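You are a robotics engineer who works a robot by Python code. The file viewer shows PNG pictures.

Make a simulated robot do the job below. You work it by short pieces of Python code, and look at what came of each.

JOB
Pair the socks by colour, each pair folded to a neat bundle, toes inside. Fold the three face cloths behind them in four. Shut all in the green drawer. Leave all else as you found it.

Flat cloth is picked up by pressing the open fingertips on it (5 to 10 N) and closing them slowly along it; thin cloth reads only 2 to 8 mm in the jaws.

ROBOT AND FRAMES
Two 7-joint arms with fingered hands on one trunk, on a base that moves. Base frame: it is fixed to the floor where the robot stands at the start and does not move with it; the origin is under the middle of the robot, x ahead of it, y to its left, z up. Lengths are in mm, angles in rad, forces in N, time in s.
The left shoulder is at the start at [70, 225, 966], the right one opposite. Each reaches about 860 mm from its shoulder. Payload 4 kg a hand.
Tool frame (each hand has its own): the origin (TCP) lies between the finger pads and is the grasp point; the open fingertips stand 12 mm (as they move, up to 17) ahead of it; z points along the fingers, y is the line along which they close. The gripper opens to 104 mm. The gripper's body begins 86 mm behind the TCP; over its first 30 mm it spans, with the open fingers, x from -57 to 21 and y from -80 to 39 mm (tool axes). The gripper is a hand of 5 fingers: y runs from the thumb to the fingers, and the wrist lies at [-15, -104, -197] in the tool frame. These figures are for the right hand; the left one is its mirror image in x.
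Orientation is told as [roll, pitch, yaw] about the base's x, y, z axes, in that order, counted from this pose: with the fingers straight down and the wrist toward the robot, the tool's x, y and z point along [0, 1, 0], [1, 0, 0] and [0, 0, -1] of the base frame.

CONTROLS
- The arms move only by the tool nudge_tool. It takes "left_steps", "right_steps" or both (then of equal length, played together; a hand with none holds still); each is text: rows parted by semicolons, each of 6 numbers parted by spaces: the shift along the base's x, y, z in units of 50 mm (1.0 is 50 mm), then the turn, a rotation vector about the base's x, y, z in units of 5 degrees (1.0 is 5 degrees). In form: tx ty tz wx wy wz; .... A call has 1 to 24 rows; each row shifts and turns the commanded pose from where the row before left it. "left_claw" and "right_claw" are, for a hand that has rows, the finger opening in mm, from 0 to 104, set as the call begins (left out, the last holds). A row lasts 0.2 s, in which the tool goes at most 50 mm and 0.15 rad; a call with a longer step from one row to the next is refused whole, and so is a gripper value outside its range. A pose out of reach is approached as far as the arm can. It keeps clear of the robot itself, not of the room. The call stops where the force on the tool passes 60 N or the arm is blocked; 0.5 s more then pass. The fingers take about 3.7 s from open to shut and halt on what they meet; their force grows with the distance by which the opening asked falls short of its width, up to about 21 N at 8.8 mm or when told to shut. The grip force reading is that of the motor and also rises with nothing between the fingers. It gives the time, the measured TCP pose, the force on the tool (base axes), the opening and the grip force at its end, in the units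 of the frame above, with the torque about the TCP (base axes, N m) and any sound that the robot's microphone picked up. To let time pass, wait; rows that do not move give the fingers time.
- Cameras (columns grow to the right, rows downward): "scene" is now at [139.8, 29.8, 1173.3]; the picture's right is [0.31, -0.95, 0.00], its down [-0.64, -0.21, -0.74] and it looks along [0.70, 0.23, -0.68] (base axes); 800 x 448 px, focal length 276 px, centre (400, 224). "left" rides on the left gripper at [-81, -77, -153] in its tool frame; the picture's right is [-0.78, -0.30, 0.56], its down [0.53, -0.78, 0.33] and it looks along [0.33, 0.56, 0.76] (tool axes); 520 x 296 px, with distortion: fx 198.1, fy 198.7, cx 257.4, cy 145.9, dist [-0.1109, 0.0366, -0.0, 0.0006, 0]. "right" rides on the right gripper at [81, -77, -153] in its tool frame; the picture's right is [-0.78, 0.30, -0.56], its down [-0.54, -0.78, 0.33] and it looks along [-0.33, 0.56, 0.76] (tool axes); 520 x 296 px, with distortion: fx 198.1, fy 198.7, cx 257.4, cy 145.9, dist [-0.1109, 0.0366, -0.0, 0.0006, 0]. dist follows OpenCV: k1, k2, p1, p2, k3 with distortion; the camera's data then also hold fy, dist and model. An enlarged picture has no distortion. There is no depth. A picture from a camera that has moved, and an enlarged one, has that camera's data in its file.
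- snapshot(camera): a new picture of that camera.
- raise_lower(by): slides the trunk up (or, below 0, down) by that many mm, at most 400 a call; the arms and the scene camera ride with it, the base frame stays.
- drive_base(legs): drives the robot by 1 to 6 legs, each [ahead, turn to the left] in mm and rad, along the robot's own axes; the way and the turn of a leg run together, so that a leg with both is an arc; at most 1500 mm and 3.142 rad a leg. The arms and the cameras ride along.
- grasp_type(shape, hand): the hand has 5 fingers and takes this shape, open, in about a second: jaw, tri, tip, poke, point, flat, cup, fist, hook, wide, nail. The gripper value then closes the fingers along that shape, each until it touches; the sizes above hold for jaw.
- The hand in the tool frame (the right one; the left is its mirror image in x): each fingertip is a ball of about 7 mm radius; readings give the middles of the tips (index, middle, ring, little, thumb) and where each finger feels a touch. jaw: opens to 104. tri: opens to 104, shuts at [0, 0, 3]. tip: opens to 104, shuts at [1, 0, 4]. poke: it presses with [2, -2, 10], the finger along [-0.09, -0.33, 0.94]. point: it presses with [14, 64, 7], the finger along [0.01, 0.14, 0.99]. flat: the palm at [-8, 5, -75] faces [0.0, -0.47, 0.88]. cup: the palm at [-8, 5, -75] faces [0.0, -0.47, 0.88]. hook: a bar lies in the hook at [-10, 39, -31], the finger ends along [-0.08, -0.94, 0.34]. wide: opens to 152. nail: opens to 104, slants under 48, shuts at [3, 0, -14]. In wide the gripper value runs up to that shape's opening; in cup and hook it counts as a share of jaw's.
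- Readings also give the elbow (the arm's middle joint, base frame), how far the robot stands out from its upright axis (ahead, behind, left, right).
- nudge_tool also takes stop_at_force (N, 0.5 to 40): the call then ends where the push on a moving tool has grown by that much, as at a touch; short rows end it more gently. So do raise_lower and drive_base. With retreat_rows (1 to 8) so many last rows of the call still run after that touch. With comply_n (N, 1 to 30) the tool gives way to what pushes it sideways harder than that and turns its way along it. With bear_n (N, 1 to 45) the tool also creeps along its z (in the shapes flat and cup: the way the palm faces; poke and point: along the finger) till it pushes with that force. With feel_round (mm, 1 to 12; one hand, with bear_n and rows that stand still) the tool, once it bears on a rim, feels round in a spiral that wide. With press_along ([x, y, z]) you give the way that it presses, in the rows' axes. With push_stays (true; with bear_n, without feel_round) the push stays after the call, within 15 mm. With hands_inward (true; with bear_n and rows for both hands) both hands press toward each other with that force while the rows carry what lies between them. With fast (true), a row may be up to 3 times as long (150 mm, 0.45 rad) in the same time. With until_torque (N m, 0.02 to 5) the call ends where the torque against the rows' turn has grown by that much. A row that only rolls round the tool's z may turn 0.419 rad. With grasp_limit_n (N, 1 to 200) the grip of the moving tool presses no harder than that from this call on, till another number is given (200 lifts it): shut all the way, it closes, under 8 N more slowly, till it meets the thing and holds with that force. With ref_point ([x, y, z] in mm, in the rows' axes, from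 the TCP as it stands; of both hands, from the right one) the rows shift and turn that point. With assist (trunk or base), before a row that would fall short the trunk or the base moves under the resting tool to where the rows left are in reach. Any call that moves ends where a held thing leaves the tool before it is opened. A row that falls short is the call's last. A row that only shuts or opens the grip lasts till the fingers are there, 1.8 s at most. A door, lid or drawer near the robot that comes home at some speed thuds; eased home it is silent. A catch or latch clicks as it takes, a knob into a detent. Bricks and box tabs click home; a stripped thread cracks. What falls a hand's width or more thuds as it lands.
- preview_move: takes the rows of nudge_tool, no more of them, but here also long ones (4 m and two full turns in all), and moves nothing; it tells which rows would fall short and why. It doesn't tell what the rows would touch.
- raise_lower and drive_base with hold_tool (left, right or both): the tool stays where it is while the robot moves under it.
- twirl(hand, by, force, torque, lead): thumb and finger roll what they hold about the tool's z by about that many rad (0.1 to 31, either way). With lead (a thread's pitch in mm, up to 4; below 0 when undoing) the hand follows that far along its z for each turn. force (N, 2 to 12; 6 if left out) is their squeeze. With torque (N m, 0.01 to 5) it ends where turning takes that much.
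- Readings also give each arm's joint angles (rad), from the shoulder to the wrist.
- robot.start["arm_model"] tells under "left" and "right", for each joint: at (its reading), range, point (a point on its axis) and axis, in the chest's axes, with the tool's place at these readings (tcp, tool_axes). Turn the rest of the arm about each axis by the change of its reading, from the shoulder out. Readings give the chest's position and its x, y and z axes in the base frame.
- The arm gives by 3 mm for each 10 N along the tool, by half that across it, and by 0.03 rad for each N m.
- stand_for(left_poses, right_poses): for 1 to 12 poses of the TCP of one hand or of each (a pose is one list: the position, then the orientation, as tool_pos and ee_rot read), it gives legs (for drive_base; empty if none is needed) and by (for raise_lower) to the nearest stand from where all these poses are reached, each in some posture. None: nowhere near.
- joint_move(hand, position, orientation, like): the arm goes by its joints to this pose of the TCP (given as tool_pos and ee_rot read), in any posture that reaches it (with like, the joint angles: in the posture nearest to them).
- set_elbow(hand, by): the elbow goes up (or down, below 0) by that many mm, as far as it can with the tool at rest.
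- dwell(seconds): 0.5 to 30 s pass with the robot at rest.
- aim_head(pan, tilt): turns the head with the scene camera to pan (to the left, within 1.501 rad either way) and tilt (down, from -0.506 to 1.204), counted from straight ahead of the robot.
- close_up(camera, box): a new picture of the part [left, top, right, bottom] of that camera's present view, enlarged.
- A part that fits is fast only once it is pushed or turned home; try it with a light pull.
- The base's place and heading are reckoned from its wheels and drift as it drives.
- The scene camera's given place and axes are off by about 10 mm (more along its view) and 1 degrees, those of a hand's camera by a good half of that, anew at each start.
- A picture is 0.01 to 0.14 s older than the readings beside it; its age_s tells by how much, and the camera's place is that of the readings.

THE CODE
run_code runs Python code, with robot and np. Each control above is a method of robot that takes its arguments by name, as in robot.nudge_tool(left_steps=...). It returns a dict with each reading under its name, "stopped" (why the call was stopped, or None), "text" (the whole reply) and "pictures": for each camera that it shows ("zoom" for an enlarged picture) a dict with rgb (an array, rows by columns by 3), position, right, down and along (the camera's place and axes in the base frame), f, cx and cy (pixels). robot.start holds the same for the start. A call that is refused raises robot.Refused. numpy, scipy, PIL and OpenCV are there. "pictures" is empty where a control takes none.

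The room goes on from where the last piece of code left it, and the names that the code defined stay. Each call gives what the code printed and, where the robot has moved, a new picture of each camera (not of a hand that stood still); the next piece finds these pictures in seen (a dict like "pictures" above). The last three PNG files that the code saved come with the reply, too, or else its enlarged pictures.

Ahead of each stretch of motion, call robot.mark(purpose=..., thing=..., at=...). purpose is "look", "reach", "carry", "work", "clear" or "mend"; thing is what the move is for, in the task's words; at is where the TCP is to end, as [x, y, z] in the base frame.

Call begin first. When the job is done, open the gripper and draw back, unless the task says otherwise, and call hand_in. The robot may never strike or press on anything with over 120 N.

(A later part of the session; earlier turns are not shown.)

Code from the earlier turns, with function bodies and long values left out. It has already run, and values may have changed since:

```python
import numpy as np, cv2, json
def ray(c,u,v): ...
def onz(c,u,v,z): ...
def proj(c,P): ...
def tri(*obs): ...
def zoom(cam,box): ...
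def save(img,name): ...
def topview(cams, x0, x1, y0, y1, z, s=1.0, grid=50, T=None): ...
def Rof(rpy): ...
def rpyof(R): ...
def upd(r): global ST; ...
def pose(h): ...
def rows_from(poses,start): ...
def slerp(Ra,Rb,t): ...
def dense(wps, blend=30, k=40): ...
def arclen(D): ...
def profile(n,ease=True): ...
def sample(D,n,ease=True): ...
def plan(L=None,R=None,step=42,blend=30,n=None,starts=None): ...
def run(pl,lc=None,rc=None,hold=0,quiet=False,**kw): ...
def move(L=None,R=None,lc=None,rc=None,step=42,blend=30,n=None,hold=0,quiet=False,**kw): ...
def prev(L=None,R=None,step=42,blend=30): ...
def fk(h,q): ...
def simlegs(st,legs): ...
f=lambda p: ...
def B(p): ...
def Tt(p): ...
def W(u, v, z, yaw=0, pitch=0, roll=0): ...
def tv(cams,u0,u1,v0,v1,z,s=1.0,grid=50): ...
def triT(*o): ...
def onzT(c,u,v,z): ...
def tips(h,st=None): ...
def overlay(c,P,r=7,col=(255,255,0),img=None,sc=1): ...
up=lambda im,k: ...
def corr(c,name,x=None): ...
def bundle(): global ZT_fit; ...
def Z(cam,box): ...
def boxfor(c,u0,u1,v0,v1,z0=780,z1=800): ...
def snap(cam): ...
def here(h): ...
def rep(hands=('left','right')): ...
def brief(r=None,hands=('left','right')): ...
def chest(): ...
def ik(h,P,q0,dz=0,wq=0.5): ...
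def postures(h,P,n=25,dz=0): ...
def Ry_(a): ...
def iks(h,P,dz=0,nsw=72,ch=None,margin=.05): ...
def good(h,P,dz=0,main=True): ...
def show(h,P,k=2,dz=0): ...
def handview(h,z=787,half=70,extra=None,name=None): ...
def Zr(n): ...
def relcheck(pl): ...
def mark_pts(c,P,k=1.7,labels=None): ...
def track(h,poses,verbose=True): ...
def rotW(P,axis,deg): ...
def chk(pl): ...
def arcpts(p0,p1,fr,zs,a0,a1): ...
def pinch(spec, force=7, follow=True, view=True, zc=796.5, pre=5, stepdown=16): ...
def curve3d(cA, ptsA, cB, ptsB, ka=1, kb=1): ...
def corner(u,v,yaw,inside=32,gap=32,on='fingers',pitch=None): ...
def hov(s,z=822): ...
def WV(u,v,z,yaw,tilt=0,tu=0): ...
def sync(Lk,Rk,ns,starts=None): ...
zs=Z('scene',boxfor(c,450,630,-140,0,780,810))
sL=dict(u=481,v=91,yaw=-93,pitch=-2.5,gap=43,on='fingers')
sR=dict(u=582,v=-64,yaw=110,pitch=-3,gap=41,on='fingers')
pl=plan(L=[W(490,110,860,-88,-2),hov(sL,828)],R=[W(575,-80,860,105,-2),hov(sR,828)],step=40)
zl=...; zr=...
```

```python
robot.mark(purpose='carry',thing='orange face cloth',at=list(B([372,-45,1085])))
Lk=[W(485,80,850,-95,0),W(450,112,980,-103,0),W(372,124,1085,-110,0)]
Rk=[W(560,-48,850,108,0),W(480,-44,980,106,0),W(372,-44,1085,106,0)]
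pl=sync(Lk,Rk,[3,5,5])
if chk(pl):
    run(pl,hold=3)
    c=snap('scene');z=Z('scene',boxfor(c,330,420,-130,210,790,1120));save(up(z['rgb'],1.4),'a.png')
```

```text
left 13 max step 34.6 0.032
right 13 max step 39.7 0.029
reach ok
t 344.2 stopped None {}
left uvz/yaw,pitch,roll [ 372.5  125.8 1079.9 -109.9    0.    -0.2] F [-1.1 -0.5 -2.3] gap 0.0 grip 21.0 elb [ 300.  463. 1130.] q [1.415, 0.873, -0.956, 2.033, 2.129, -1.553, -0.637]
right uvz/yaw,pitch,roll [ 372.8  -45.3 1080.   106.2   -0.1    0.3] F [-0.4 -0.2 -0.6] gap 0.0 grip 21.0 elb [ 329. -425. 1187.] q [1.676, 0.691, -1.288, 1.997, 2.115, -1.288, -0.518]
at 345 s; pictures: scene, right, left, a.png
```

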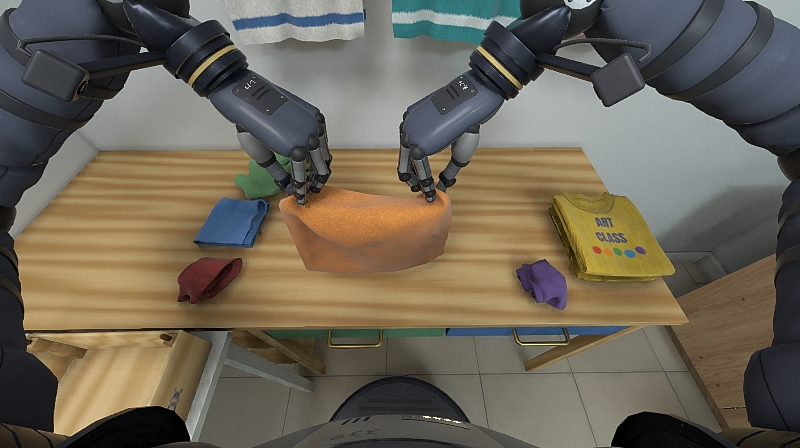

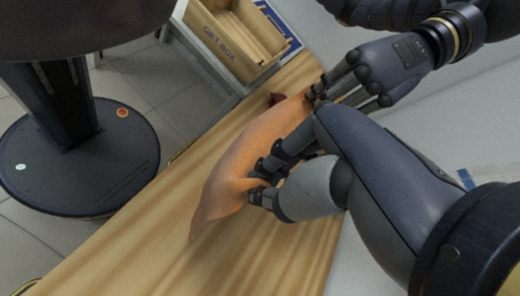

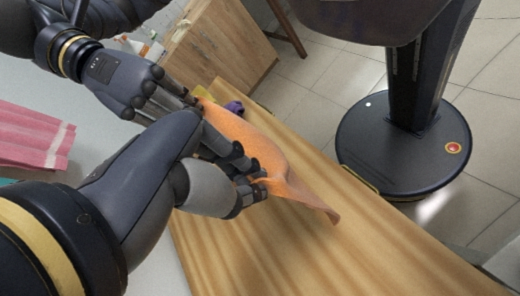

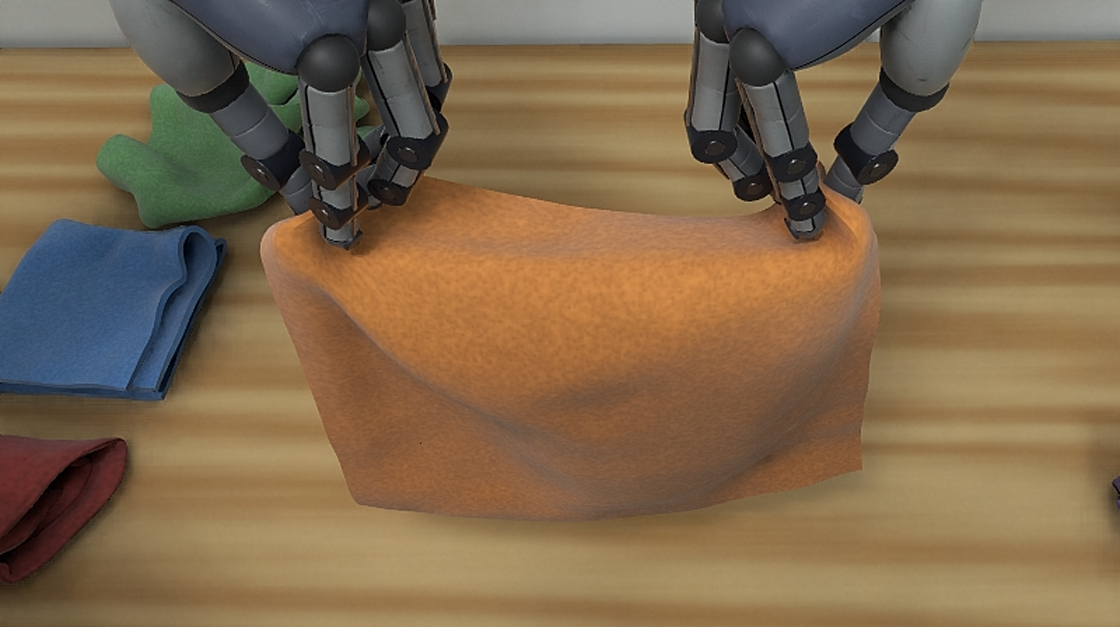

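```python
zs=z
zl=Z('left',[230,130,380,240]);zr=Z('right',[160,140,300,250])
save(np.vstack([up(zl['rgb'],2),up(zr['rgb'],2)]),'a.png')
l=snap('left');r=snap('right')
print(triT((zs,355/1.4,502/1.4),(l,335,225)));print(triT((zs,861/1.4,468/1.4),(r,189,240)))
```

```text
(array([369.9, 173.2, 861.9]), [13.1, 13.1])
(array([408. , -92.7, 822.1]), [13.0, 13.0])
at 347 s; pictures: a.png
```

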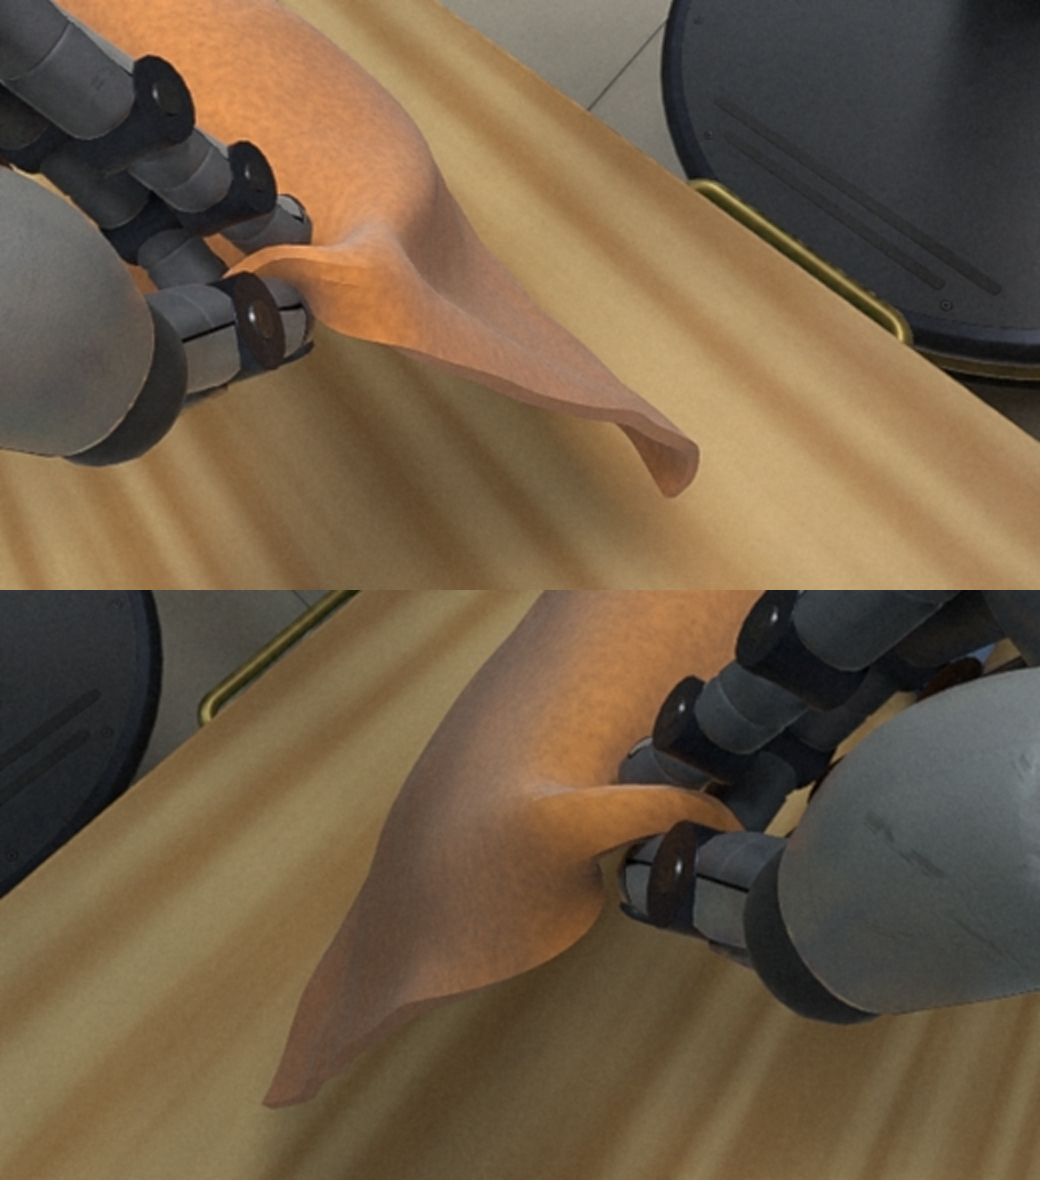

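```python
c=snap('scene');zs=Z('scene',[270,215,470,285]);zl=Z('left',[290,180,370,240]);zr=Z('right',[165,195,245,255])
save(up(zs['rgb'],1.4),'a.png');save(np.hstack([zl['rgb'],zr['rgb']]),'b.png')
```

```text
at 347 s; pictures: a.png, b.png
```

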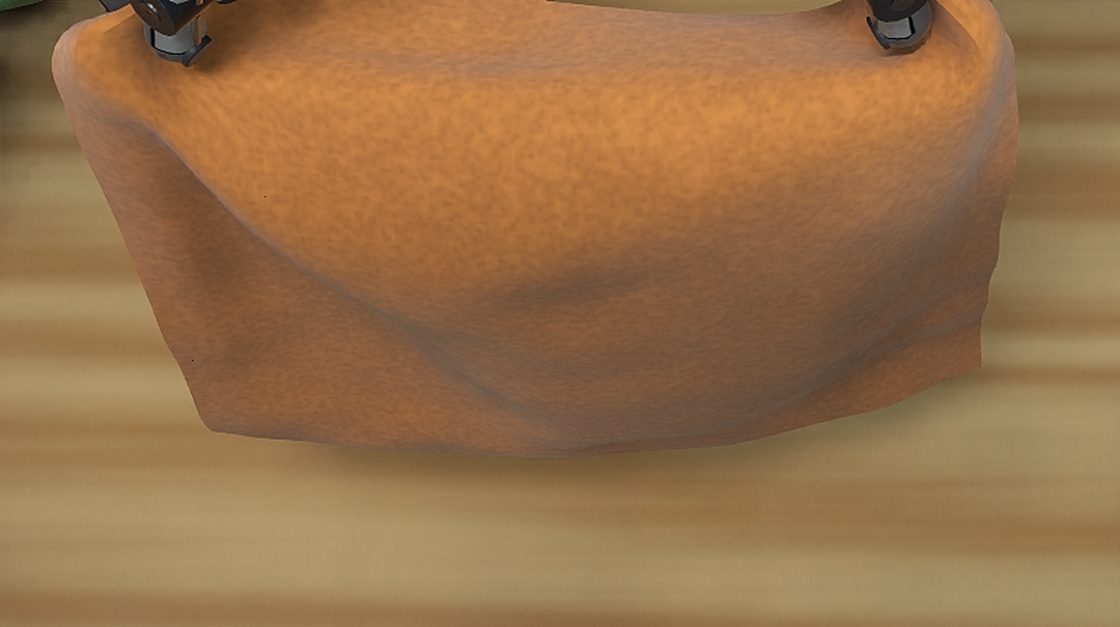

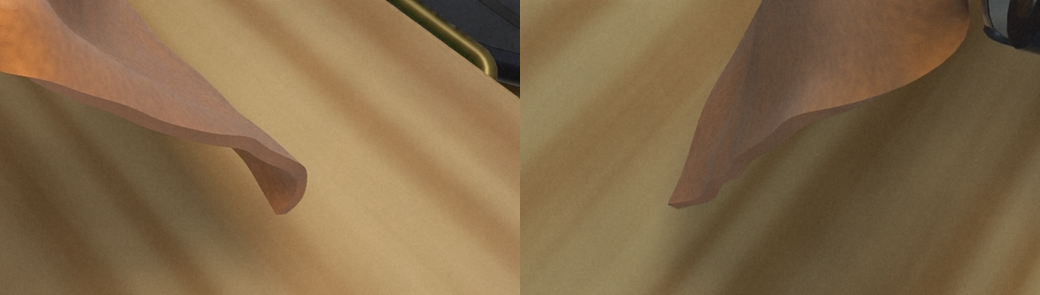

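```python
print(triT((zs,212/1.4,430/1.4),(zl,305,172)));print(triT((zs,981/1.4,366/1.4),(zr,669-520,205)))
print(onzT(zl,281,214,850),onzT(zl,281,214,840))
def two(u,z,half=86,vc=40,yl=-110,yr=106,tilt=0,du=0):
    return WV(u+du,vc+half,z,yl,tilt),WV(u-du,vc-half,z,yr,tilt)
K=[two(335,1045,tilt=-8),two(345,1016,tilt=-12),two(420,1008,tilt=-15),two(480,968,tilt=-15),two(545,912,tilt=-15),two(590,868,tilt=-15)]
pl=sync([k[0] for k in K],[k[1] for k in K],[3,2,4,4,4,4]);chk(pl)
```

```text
(array([359.1, 167.4, 883.5]), [2.1, 2.1])
(array([397. , -93.9, 851.9]), [0.1, 0.1])
[382.4 164.2 850. ] [384.  162.6 840. ]
left 21 max step 22.8 0.06
right 21 max step 22.9 0.061
reach ok
at 347 s; pictures: scene
```

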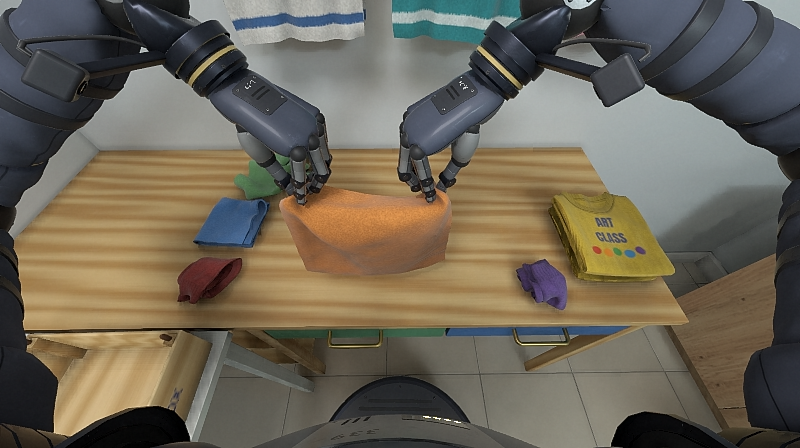

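```python
K=[two(330,1035,tilt=-8),two(340,1003,tilt=-12),two(425,996,tilt=-15),two(485,958,tilt=-15),two(545,905,tilt=-15),two(585,866,tilt=-15)]
pl=sync([k[0] for k in K],[k[1] for k in K],[3,2,5,4,4,4])
robot.mark(purpose='work',thing='orange face cloth',at=list(B([585,-46,866])))
if chk(pl):
    run(pl,hold=2)
    c=snap('scene');z=Z('scene',boxfor(c,330,620,-130,210,780,870));save(up(z['rgb'],1.4),'a.png');save(tv([z],320,660,-160,240,785,s=2,grid=50),'b.png')
```

```text
left 22 max step 27.4 0.06
right 22 max step 27.5 0.061
reach ok
t 352.2 stopped None {}
left uvz/yaw,pitch,roll [ 585.5  126.4  865.4 -109.5    5.2   14.1] F [-0.7 -1.   1. ] gap 0.0 grip 21.1 elb [ 331.  400. 1047.] q [1.141, 0.63, -1.141, 1.393, 1.669, -1.283, -1.365]
right uvz/yaw,pitch,roll [585.3 -45.5 866.1 105.2   4.2 -14.6] F [-0.8 -1.8  0.7] gap 0.0 grip 20.7 elb [ 360. -365. 1087.] q [1.337, 0.48, -1.47, 1.367, 1.77, -1.031, -1.183]
at 352 s; pictures: scene, right, left, a.png, b.png
```

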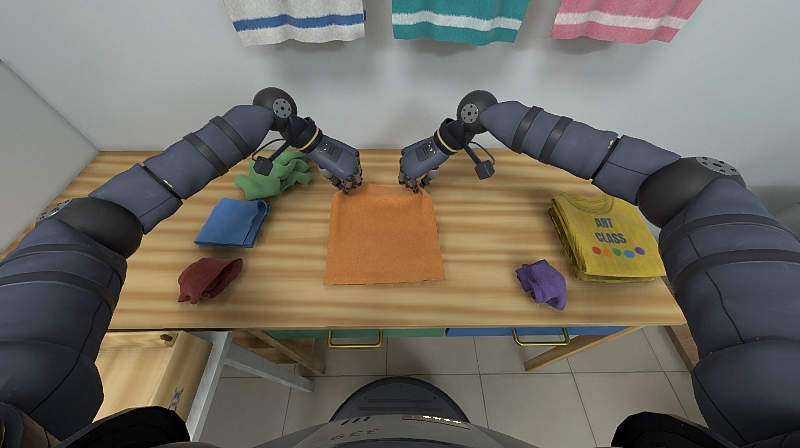

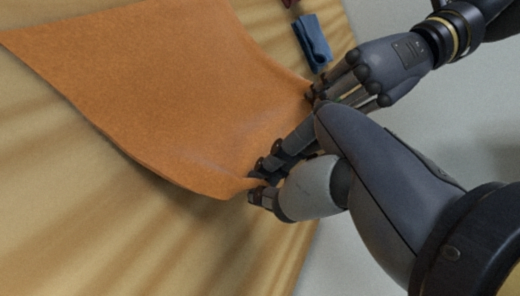

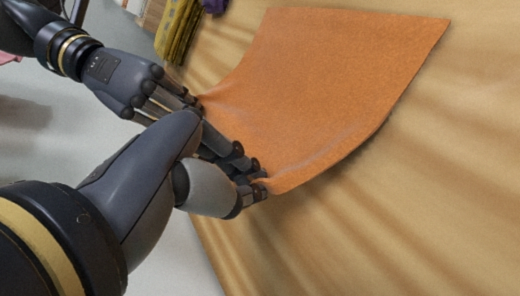

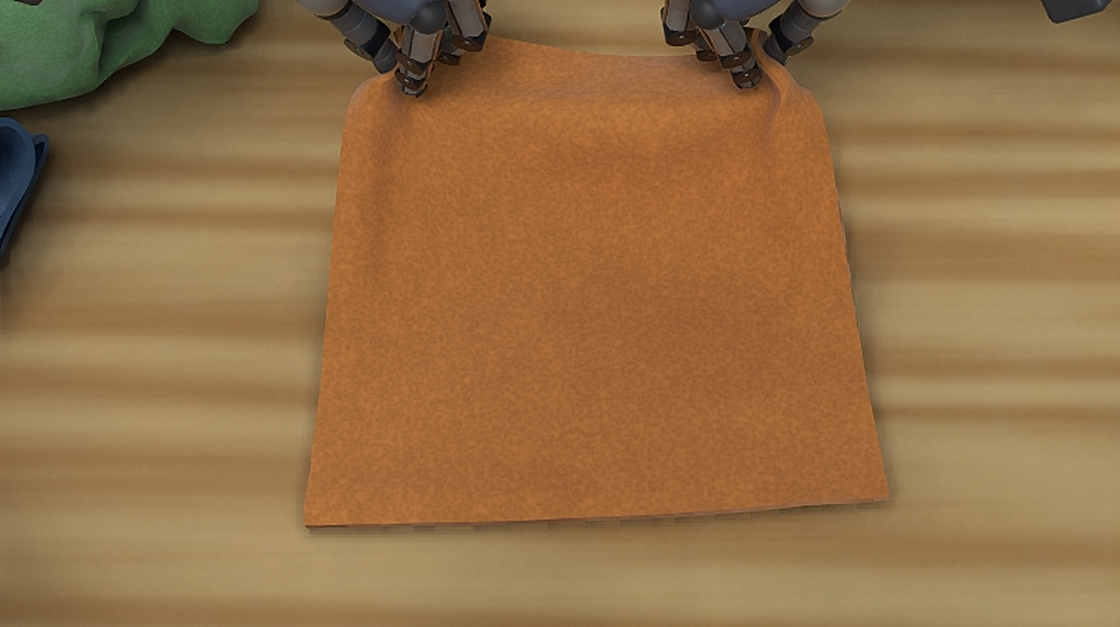

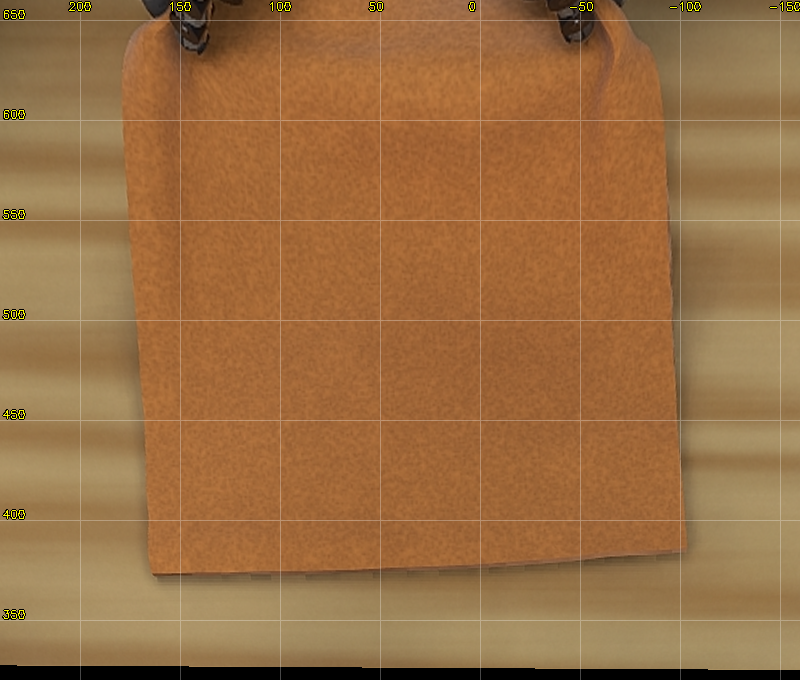

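```python
def two2(u,z,yl,yr,tilt,vc,half=86,du=-4): return two(u,z,half=half,vc=vc,yl=yl,yr=yr,tilt=tilt,du=du)
K=[two2(545,880,-110,107,-25,39),two2(495,876,-112,110,-40,37),two2(455,850,-115,114,-52,35),two2(432,822,-118,118,-60,34)]
pl=sync([k[0] for k in K],[k[1] for k in K],[3,3,3,3])
robot.mark(purpose='work',thing='orange face cloth',at=list(B([420,-52,812])))
if chk(pl):
    run(pl,hold=1)
    c=snap('scene');z=Z('scene',boxfor(c,330,560,-130,210,780,870));save(up(z['rgb'],1.4),'a.png')
    zl=Z('left',[200,100,460,270]);zr=Z('right',[60,100,320,270]);save(np.vstack([up(zl['rgb'],2),up(zr['rgb'],2)]),'b.png')
```

```text
left 12 max step 19.3 0.094
right 12 max step 17.7 0.095
reach ok
t 355.0 stopped None {}
left uvz/yaw,pitch,roll [ 427.9  120.3  822.7 -104.9   23.8   57. ] F [ 0.6 -1.4  1.7] gap 0.0 grip 21.1 elb [ 182.  497. 1002.] q [0.572, 1.037, -1.23, 2.363, 0.307, -0.791, -0.862]
right uvz/yaw,pitch,roll [435.9 -51.4 822.6 104.7  23.9 -56.9] F [-1.9 -2.   0.7] gap 0.0 grip 20.9 elb [ 275. -444. 1017.] q [1.004, 0.768, -1.677, 2.281, 0.185, -0.929, -0.52]
at 355 s; pictures: scene, right, left, a.png, b.png
```

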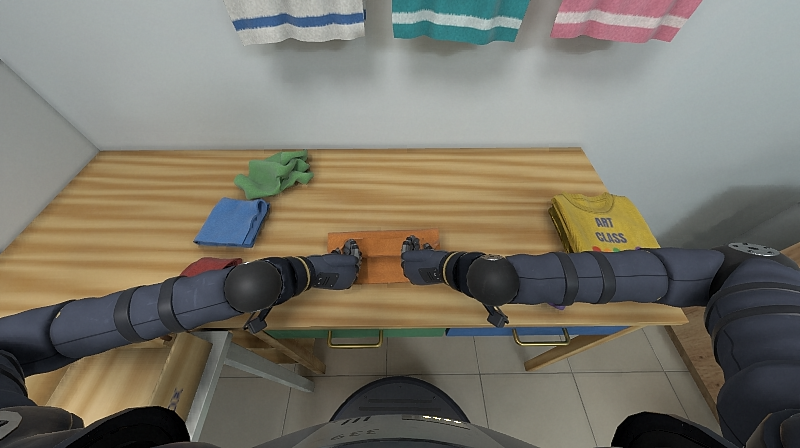

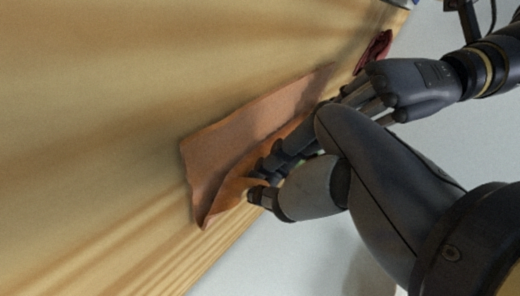

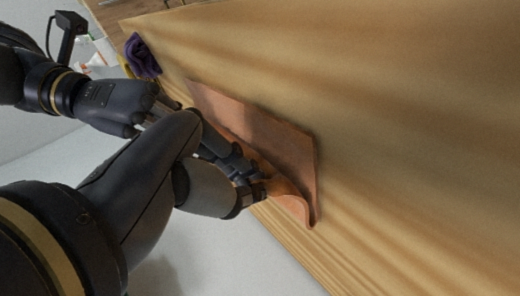

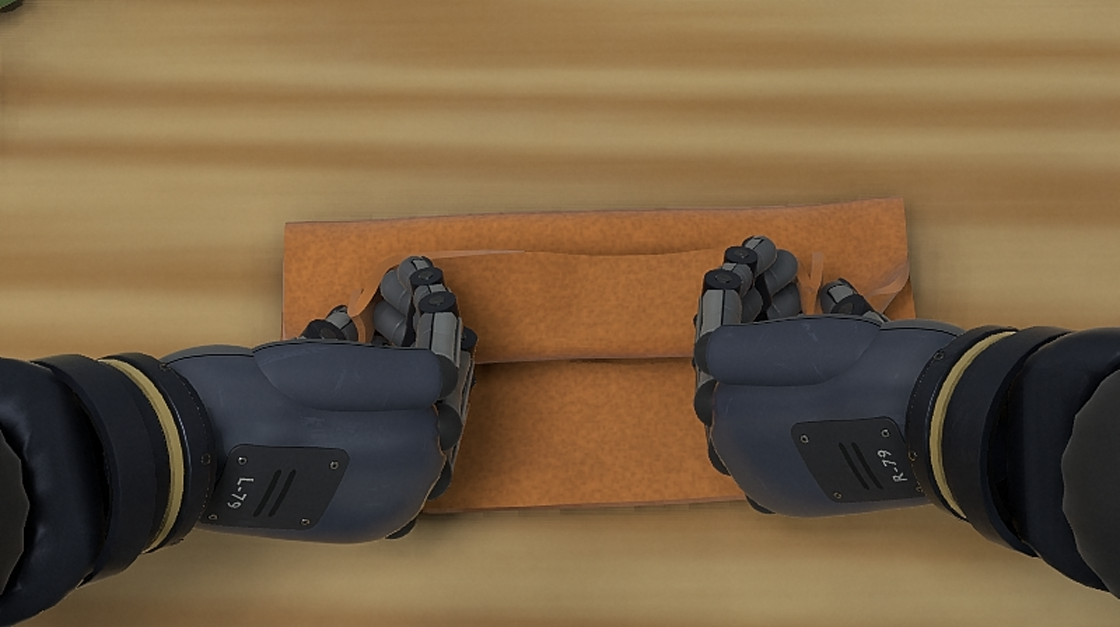

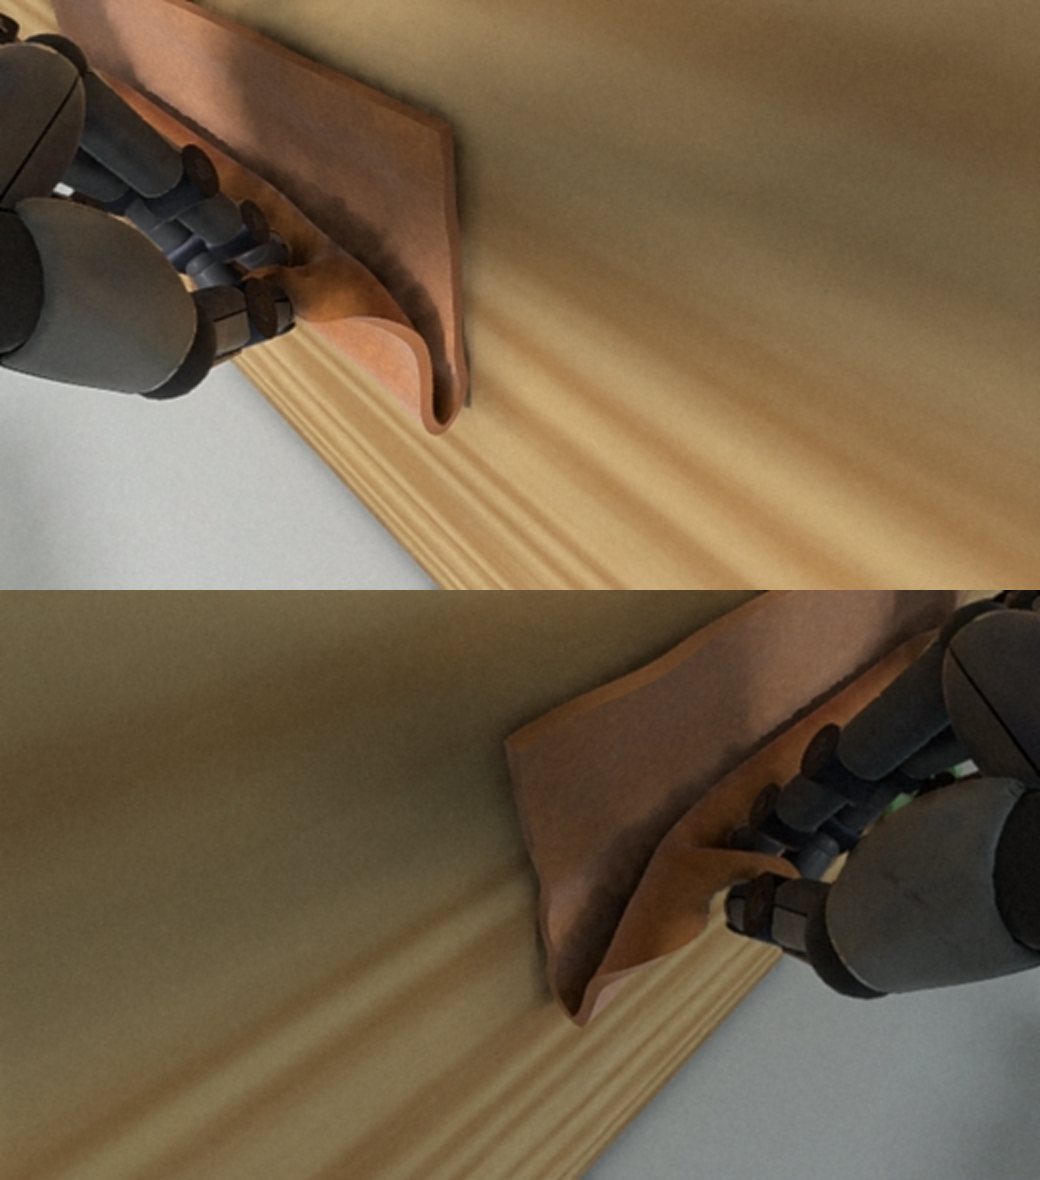

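```python
print(triT((z,286/1.4,223/1.4),(zl,437/2,434/2)));print(triT((z,903/1.4,198/1.4),(zr,582/2,(1025-590)/2)))
print(onzT(z,590/1.4,210/1.4,793))
print(onzT(zl,448/2,125/2,785),onzT(zr,507/2,(741-590)/2,785),onzT(z,590/1.4,506/1.4,785))
print(Tt(tips('left')).round(0))
```

```text
(array([496.9, 168.3, 801.9]), [0.4, 0.4])
(array([511.6, -95.8, 797.5]), [0.6, 0.6])
[509.4  40.  793. ]
[373.  160.4 785. ] [ 380.6 -105.6  785. ] [375.1  36.2 785. ]
[[428. 120. 815.]
 [436. 113. 829.]
 [440. 108. 845.]
 [436.  99. 861.]
 [434. 131. 825.]]
at 355 s; pictures: none, as the robot has not moved
```

```python
robot.mark(purpose='clear',thing='orange face cloth',at=list(B([400,-250,930])))
L0=WV(431,120,817,-118,-62);R0=WV(434,-52,817,118,-62)
move(L=[L0],R=[R0],n=2,quiet=True)
r=upd(robot.nudge_tool(left_steps=Zr(4),right_steps=Zr(4),left_claw=26,right_claw=26))
Lk=[WV(395,124,822,-118,-62),WV(350,150,845,-115,-52),WV(380,200,880,-100,-20),W(430,200,870,-87,-3)]
Rk=[WV(398,-56,822,118,-62),WV(352,-85,845,115,-52),WV(380,-190,900,100,-25),W(440,-290,930,75,0)]
pl=sync(Lk,Rk,[3,3,4,4])
if chk(pl):
    run(pl,lc=40,rc=60)
    c=snap('scene');z=Z('scene',boxfor(c,330,560,-130,210,780,820));save(up(z['rgb'],1.4),'a.png');save(tv([z],330,560,-140,210,790,s=2.6,grid=20),'b.png')
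```

```text
Traceback (most recent call last):
  File "code5", line 81, in move
    return run(plan(L,R,step,blend,n),lc,rc,hold,quiet,**kw)
               ~~~~^^^^^^^^^^^^^^^^^^
  File "code5", line 59, in plan
    st=(starts or {}).get(h) or pose(h)
                                ~~~~^^^
  File "code5", line 11, in pose
    def pose(h): return np.array(ST[h+'_tool_pos'],float),Rof(ST[h+'_ee_rot'])
                                                          ~~~^^^^^^^^^^^^^^^^^
  File "code5", line 3, in Rof
    def Rof(rpy): return Rot.from_euler('xyz',rpy).as_matrix()@R0
                         ~~~~~~~~~~~~~~~~~~~~~~~~~~~~~~~~~~~~~^~~
ValueError: setting an array element with a sequence. The requested array has an inhomogeneous shape after 2 dimensions. The detected shape was (2, 3) + inhomogeneous part.
at 355 s; pictures: none, as the robot has not moved
```

```python
R0=np.array([[0,1,0],[1,0,0],[0,0,-1.]]);del L0
print(here('left'),here('right'))
move(L=[WV(431,120,817,-118,-62)],R=[WV(434,-52,817,118,-62)],n=2,quiet=True)
r=upd(robot.nudge_tool(left_steps=Zr(4),right_steps=Zr(4),left_claw=26,right_claw=26))
Lk=[WV(395,124,822,-118,-62),WV(350,150,845,-115,-52),WV(380,200,880,-100,-20),W(430,200,870,-87,-3)]
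Rk=[WV(398,-56,822,118,-62),WV(352,-85,845,115,-52),WV(380,-190,900,100,-25),W(440,-290,930,75,0)]
pl=sync(Lk,Rk,[3,3,4,4])
if chk(pl):
    run(pl,lc=40,rc=60)
    c=snap('scene');z=Z('scene',boxfor(c,330,560,-130,210,780,820));save(up(z['rgb'],1.4),'a.png');save(tv([z],330,560,-140,210,790,s=2.6,grid=20),'b.png')
```

```text
[ 427.9  120.3  822.7 -104.9   23.8   57. ] [435.9 -51.4 822.6 104.7  23.9 -56.9]
left 17 max step 23.2 0.142
right 17 max step 27.3 0.135
['left hand would fall short: row 5, 6 (row 5: joint 4 at its end (1 is at the shoulder); short by 20.0 mm and 0.052 rad; another posture of the arm reaches the last pose; with assist the robot looks for a place from which the rows are in reach)', 'right hand would fall short: row 6, 7, 8 (row 6: joint 4 at its end (1 is at the shoulder); short by 18.0 mm and 0.07 rad; another posture of the arm reaches the last pose; with assist the robot looks for a place from which the rows are in reach)']
at 358 s; pictures: scene, right, left
```

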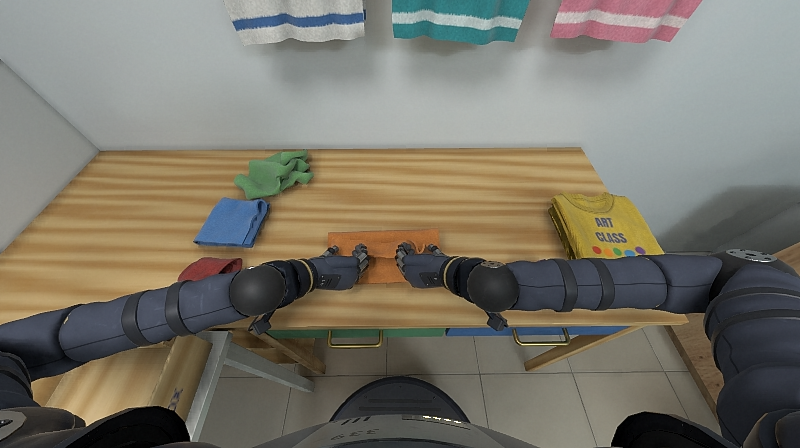

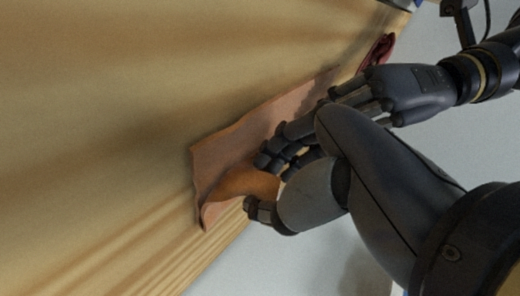

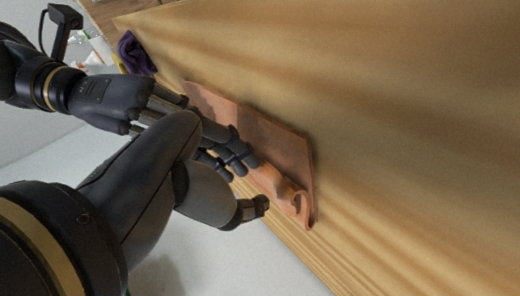

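```python
zl=Z('left',[200,100,400,250]);zr=Z('right',[140,100,340,250]);save(np.vstack([up(zl['rgb'],2),up(zr['rgb'],2)]),'b.png')
c=snap('scene');z=Z('scene',boxfor(c,380,530,-130,190,780,820));save(up(z['rgb'],1.4),'a.png')
print(Tt(tips('left')).round(0),Tt(tips('right')).round(0))
```

```text
[[428. 105. 801.]
 [435.  97. 815.]
 [439.  89. 830.]
 [434.  79. 846.]
 [439. 138. 824.]] [[430. -38. 802.]
 [438. -29. 815.]
 [442. -21. 829.]
 [436. -12. 846.]
 [442. -71. 824.]]
at 358 s; pictures: b.png, a.png
```

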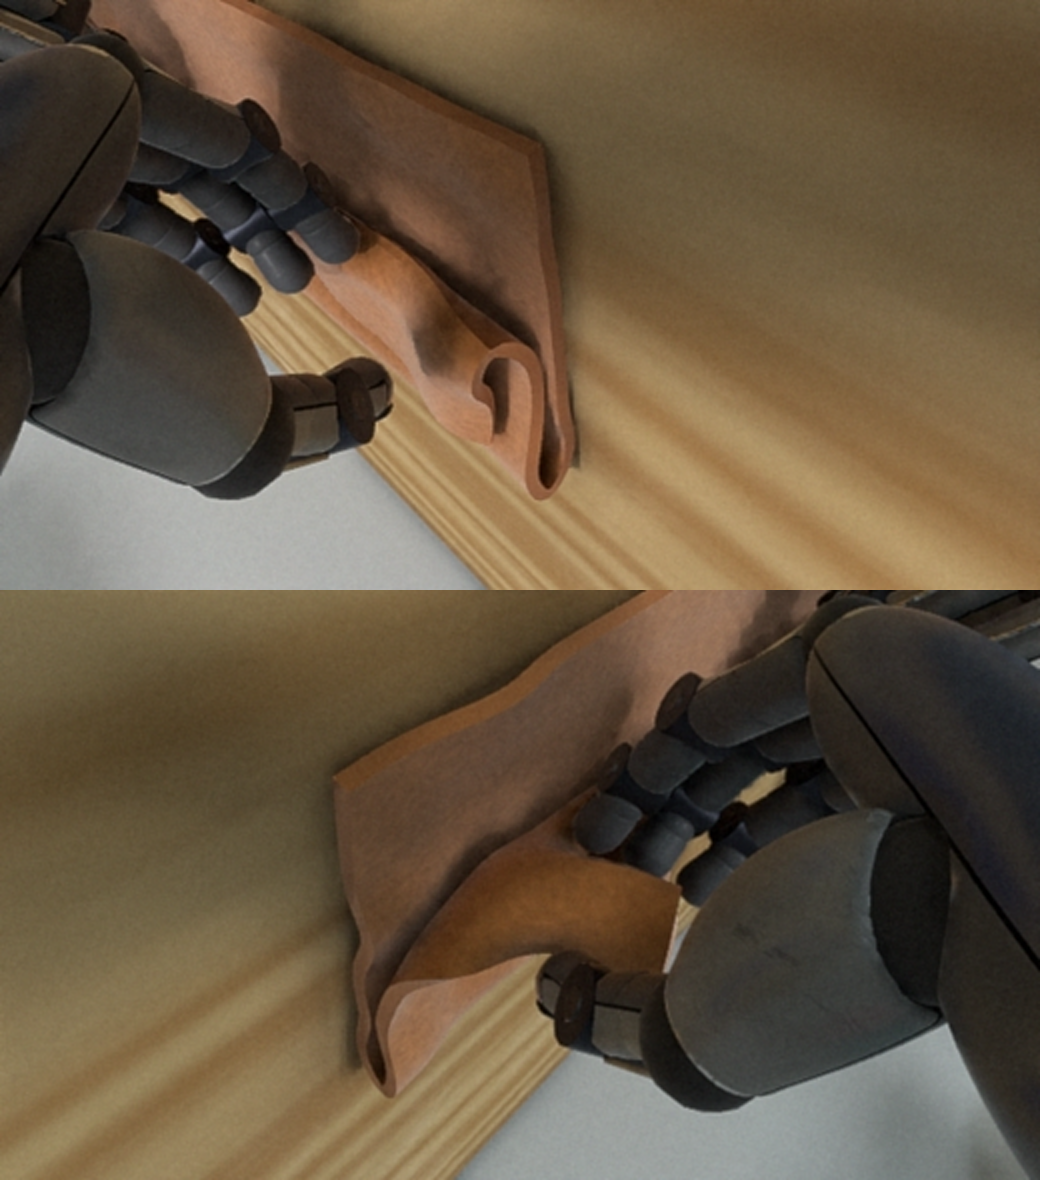

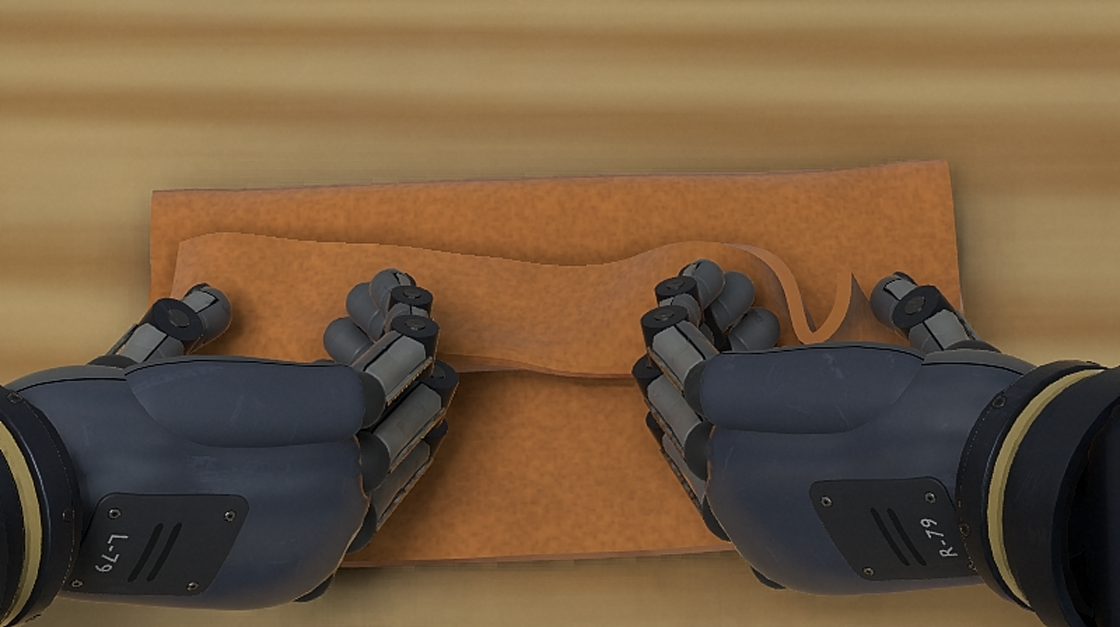

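```python
robot.mark(purpose='mend',thing='orange face cloth',at=list(B([490,-55,870])))
Lk=[WV(415,121,835,-116,-56),WV(440,125,870,-105,-35),WV(490,128,872,-92,-12)]
Rk=[WV(418,-52,835,116,-56),WV(445,-55,872,105,-35),WV(500,-58,872,92,-12)]
pl=sync(Lk,Rk,[2,3,3])
if chk(pl):
    run(pl)
    c=snap('scene');z=Z('scene',boxfor(c,350,540,-130,190,780,820));save(up(z['rgb'],1.4),'a.png')
    zl=Z('left',[230,120,430,296]);zr=Z('right',[90,120,290,296]);save(np.vstack([up(zl['rgb'],2),up(zr['rgb'],2)]),'b.png')
```

```text
left 11 max step 14.1 0.122
right 11 max step 14.3 0.122
reach ok
t 360.3 stopped None {}
left uvz/yaw,pitch,roll [490.  128.6 872.2 -92.3   0.2  12. ] F [-2.2 -1.3  0.3] gap 26.0 grip 0.0 elb [ 265.  468. 1041.] q [0.993, 0.895, -1.103, 1.906, 1.531, -1.07, -0.82]
right uvz/yaw,pitch,roll [499.4 -57.4 871.9  92.1   0.5 -12.1] F [-1.6 -0.6  0.7] gap 27.6 grip 0.0 elb [ 319. -429. 1085.] q [1.299, 0.707, -1.485, 1.827, 1.529, -0.888, -0.644]
at 360 s; pictures: scene, right, left, a.png, b.png
```

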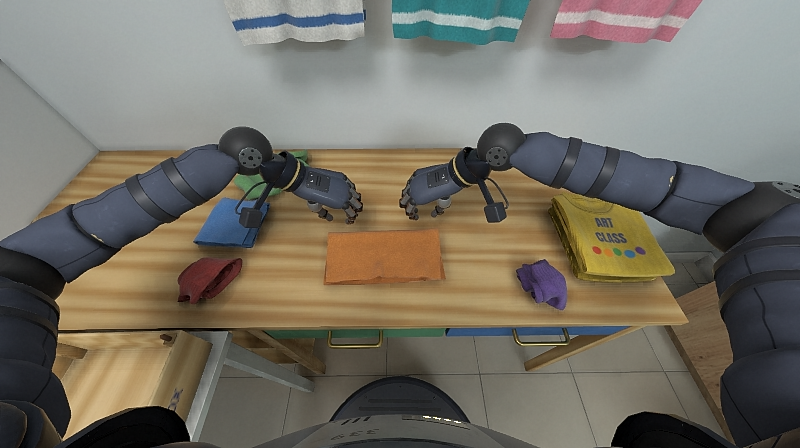

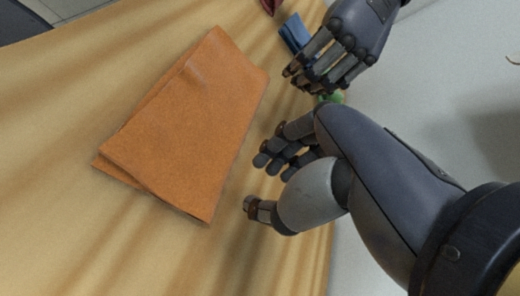

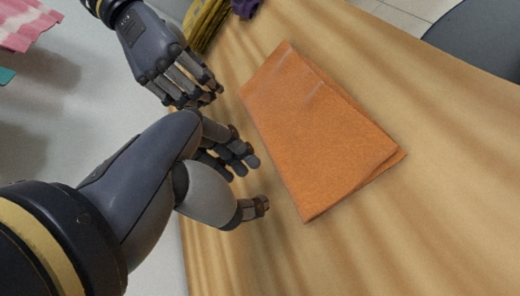

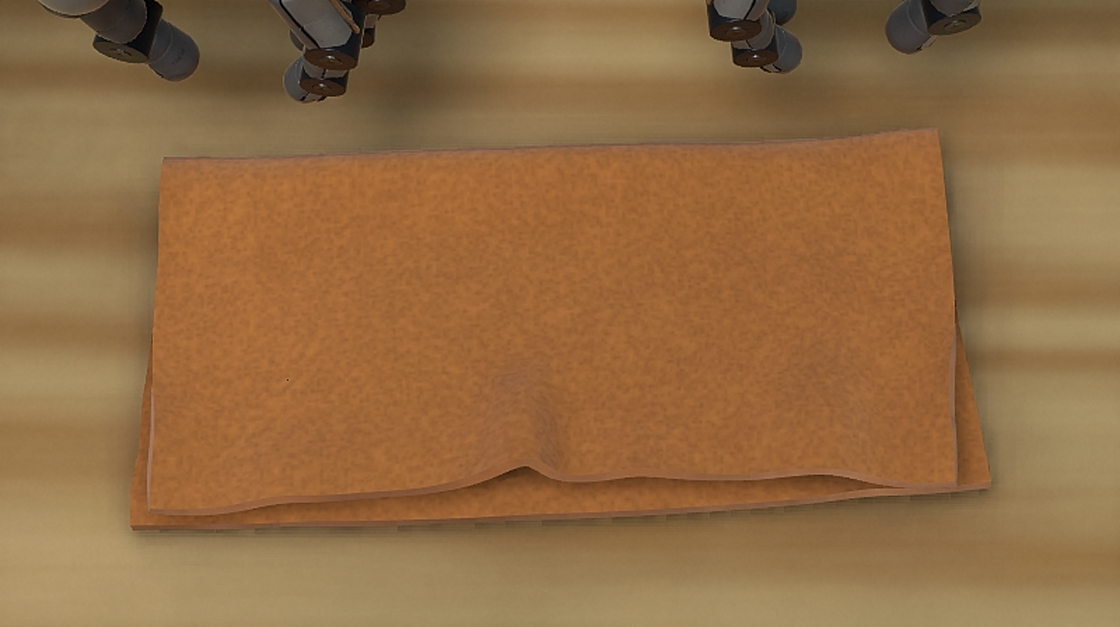

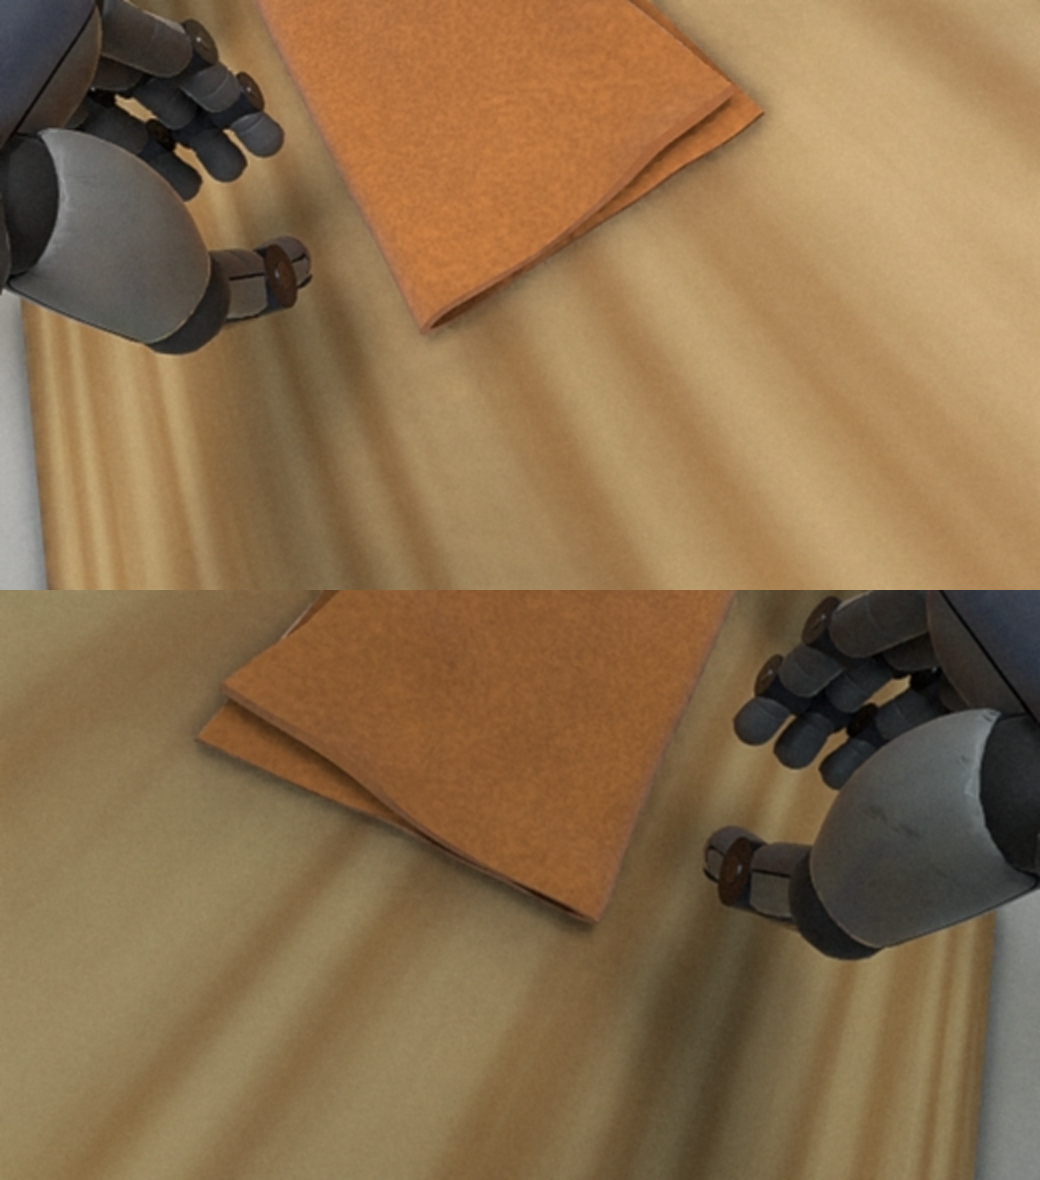

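```python
for n,p in dict(FL=(163,158),FR=(938,128)).items(): print(n,onzT(z,p[0]/1.4,p[1]/1.4,797))
for n,p in dict(NL=(131,527),NLt=(149,510),NR=(991,486),NRt=(958,486),ML=(152,340),MR=(957,310)).items(): print(n,onzT(z,p[0]/1.4,p[1]/1.4,786))
sL=corner(434,164,-87,42,40,'fingers',-5);print(sL)
robot.mark(purpose='reach',thing='orange face cloth',at=list(B([sL['u'],sL['v'],796])))
pl=plan(L=[hov(sL,826)],R=[W(500,-200,915,85,0),W(490,-330,940,75,0)],step=42)
if chk(pl):
    run(pl,lc=40,rc=60)
    a,zl=handview('left',z=787,half=60);save(a,'a.png')
```

```text
FL [502.  170.4 797. ]
FR [513.2 -96.3 797. ]
NL [372.2 163.6 786. ]
NLt [377.8 158.9 786. ]
NR [ 384.4 -102.8  786. ]
NRt [384.4 -92.5 786. ]
ML [437.4 166.9 786. ]
MR [447.3 -98.1 786. ]
{'u': 434.7588713655227, 'v': 149.51987174605867, 'yaw': -87, 'pitch': -5, 'gap': 40, 'on': 'fingers'}
left 8 max step 11.1 0.036
right 8 max step 41.7 0.069
reach ok
t 362.3 stopped None {}
left uvz/yaw,pitch,roll [434.9 149.3 826.4 -86.9  -4.8   0.1] F [ 0.  -1.8 -0.9] gap 38.4 grip 0.1 elb [ 224.  491. 1031.] q [0.833, 1.005, -1.094, 1.929, 1.677, -0.993, -0.831]
right uvz/yaw,pitch,roll [ 490.1 -331.2  939.9   75.1   -0.1   -0.1] F [-0.1 -0.3  0.5] gap 59.1 grip 0.1 elb [ 183. -534. 1130.] q [1.342, 1.251, -1.333, 1.663, 2.039, -1.218, -1.014]
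at 362 s; pictures: scene, right, left, a.png
```

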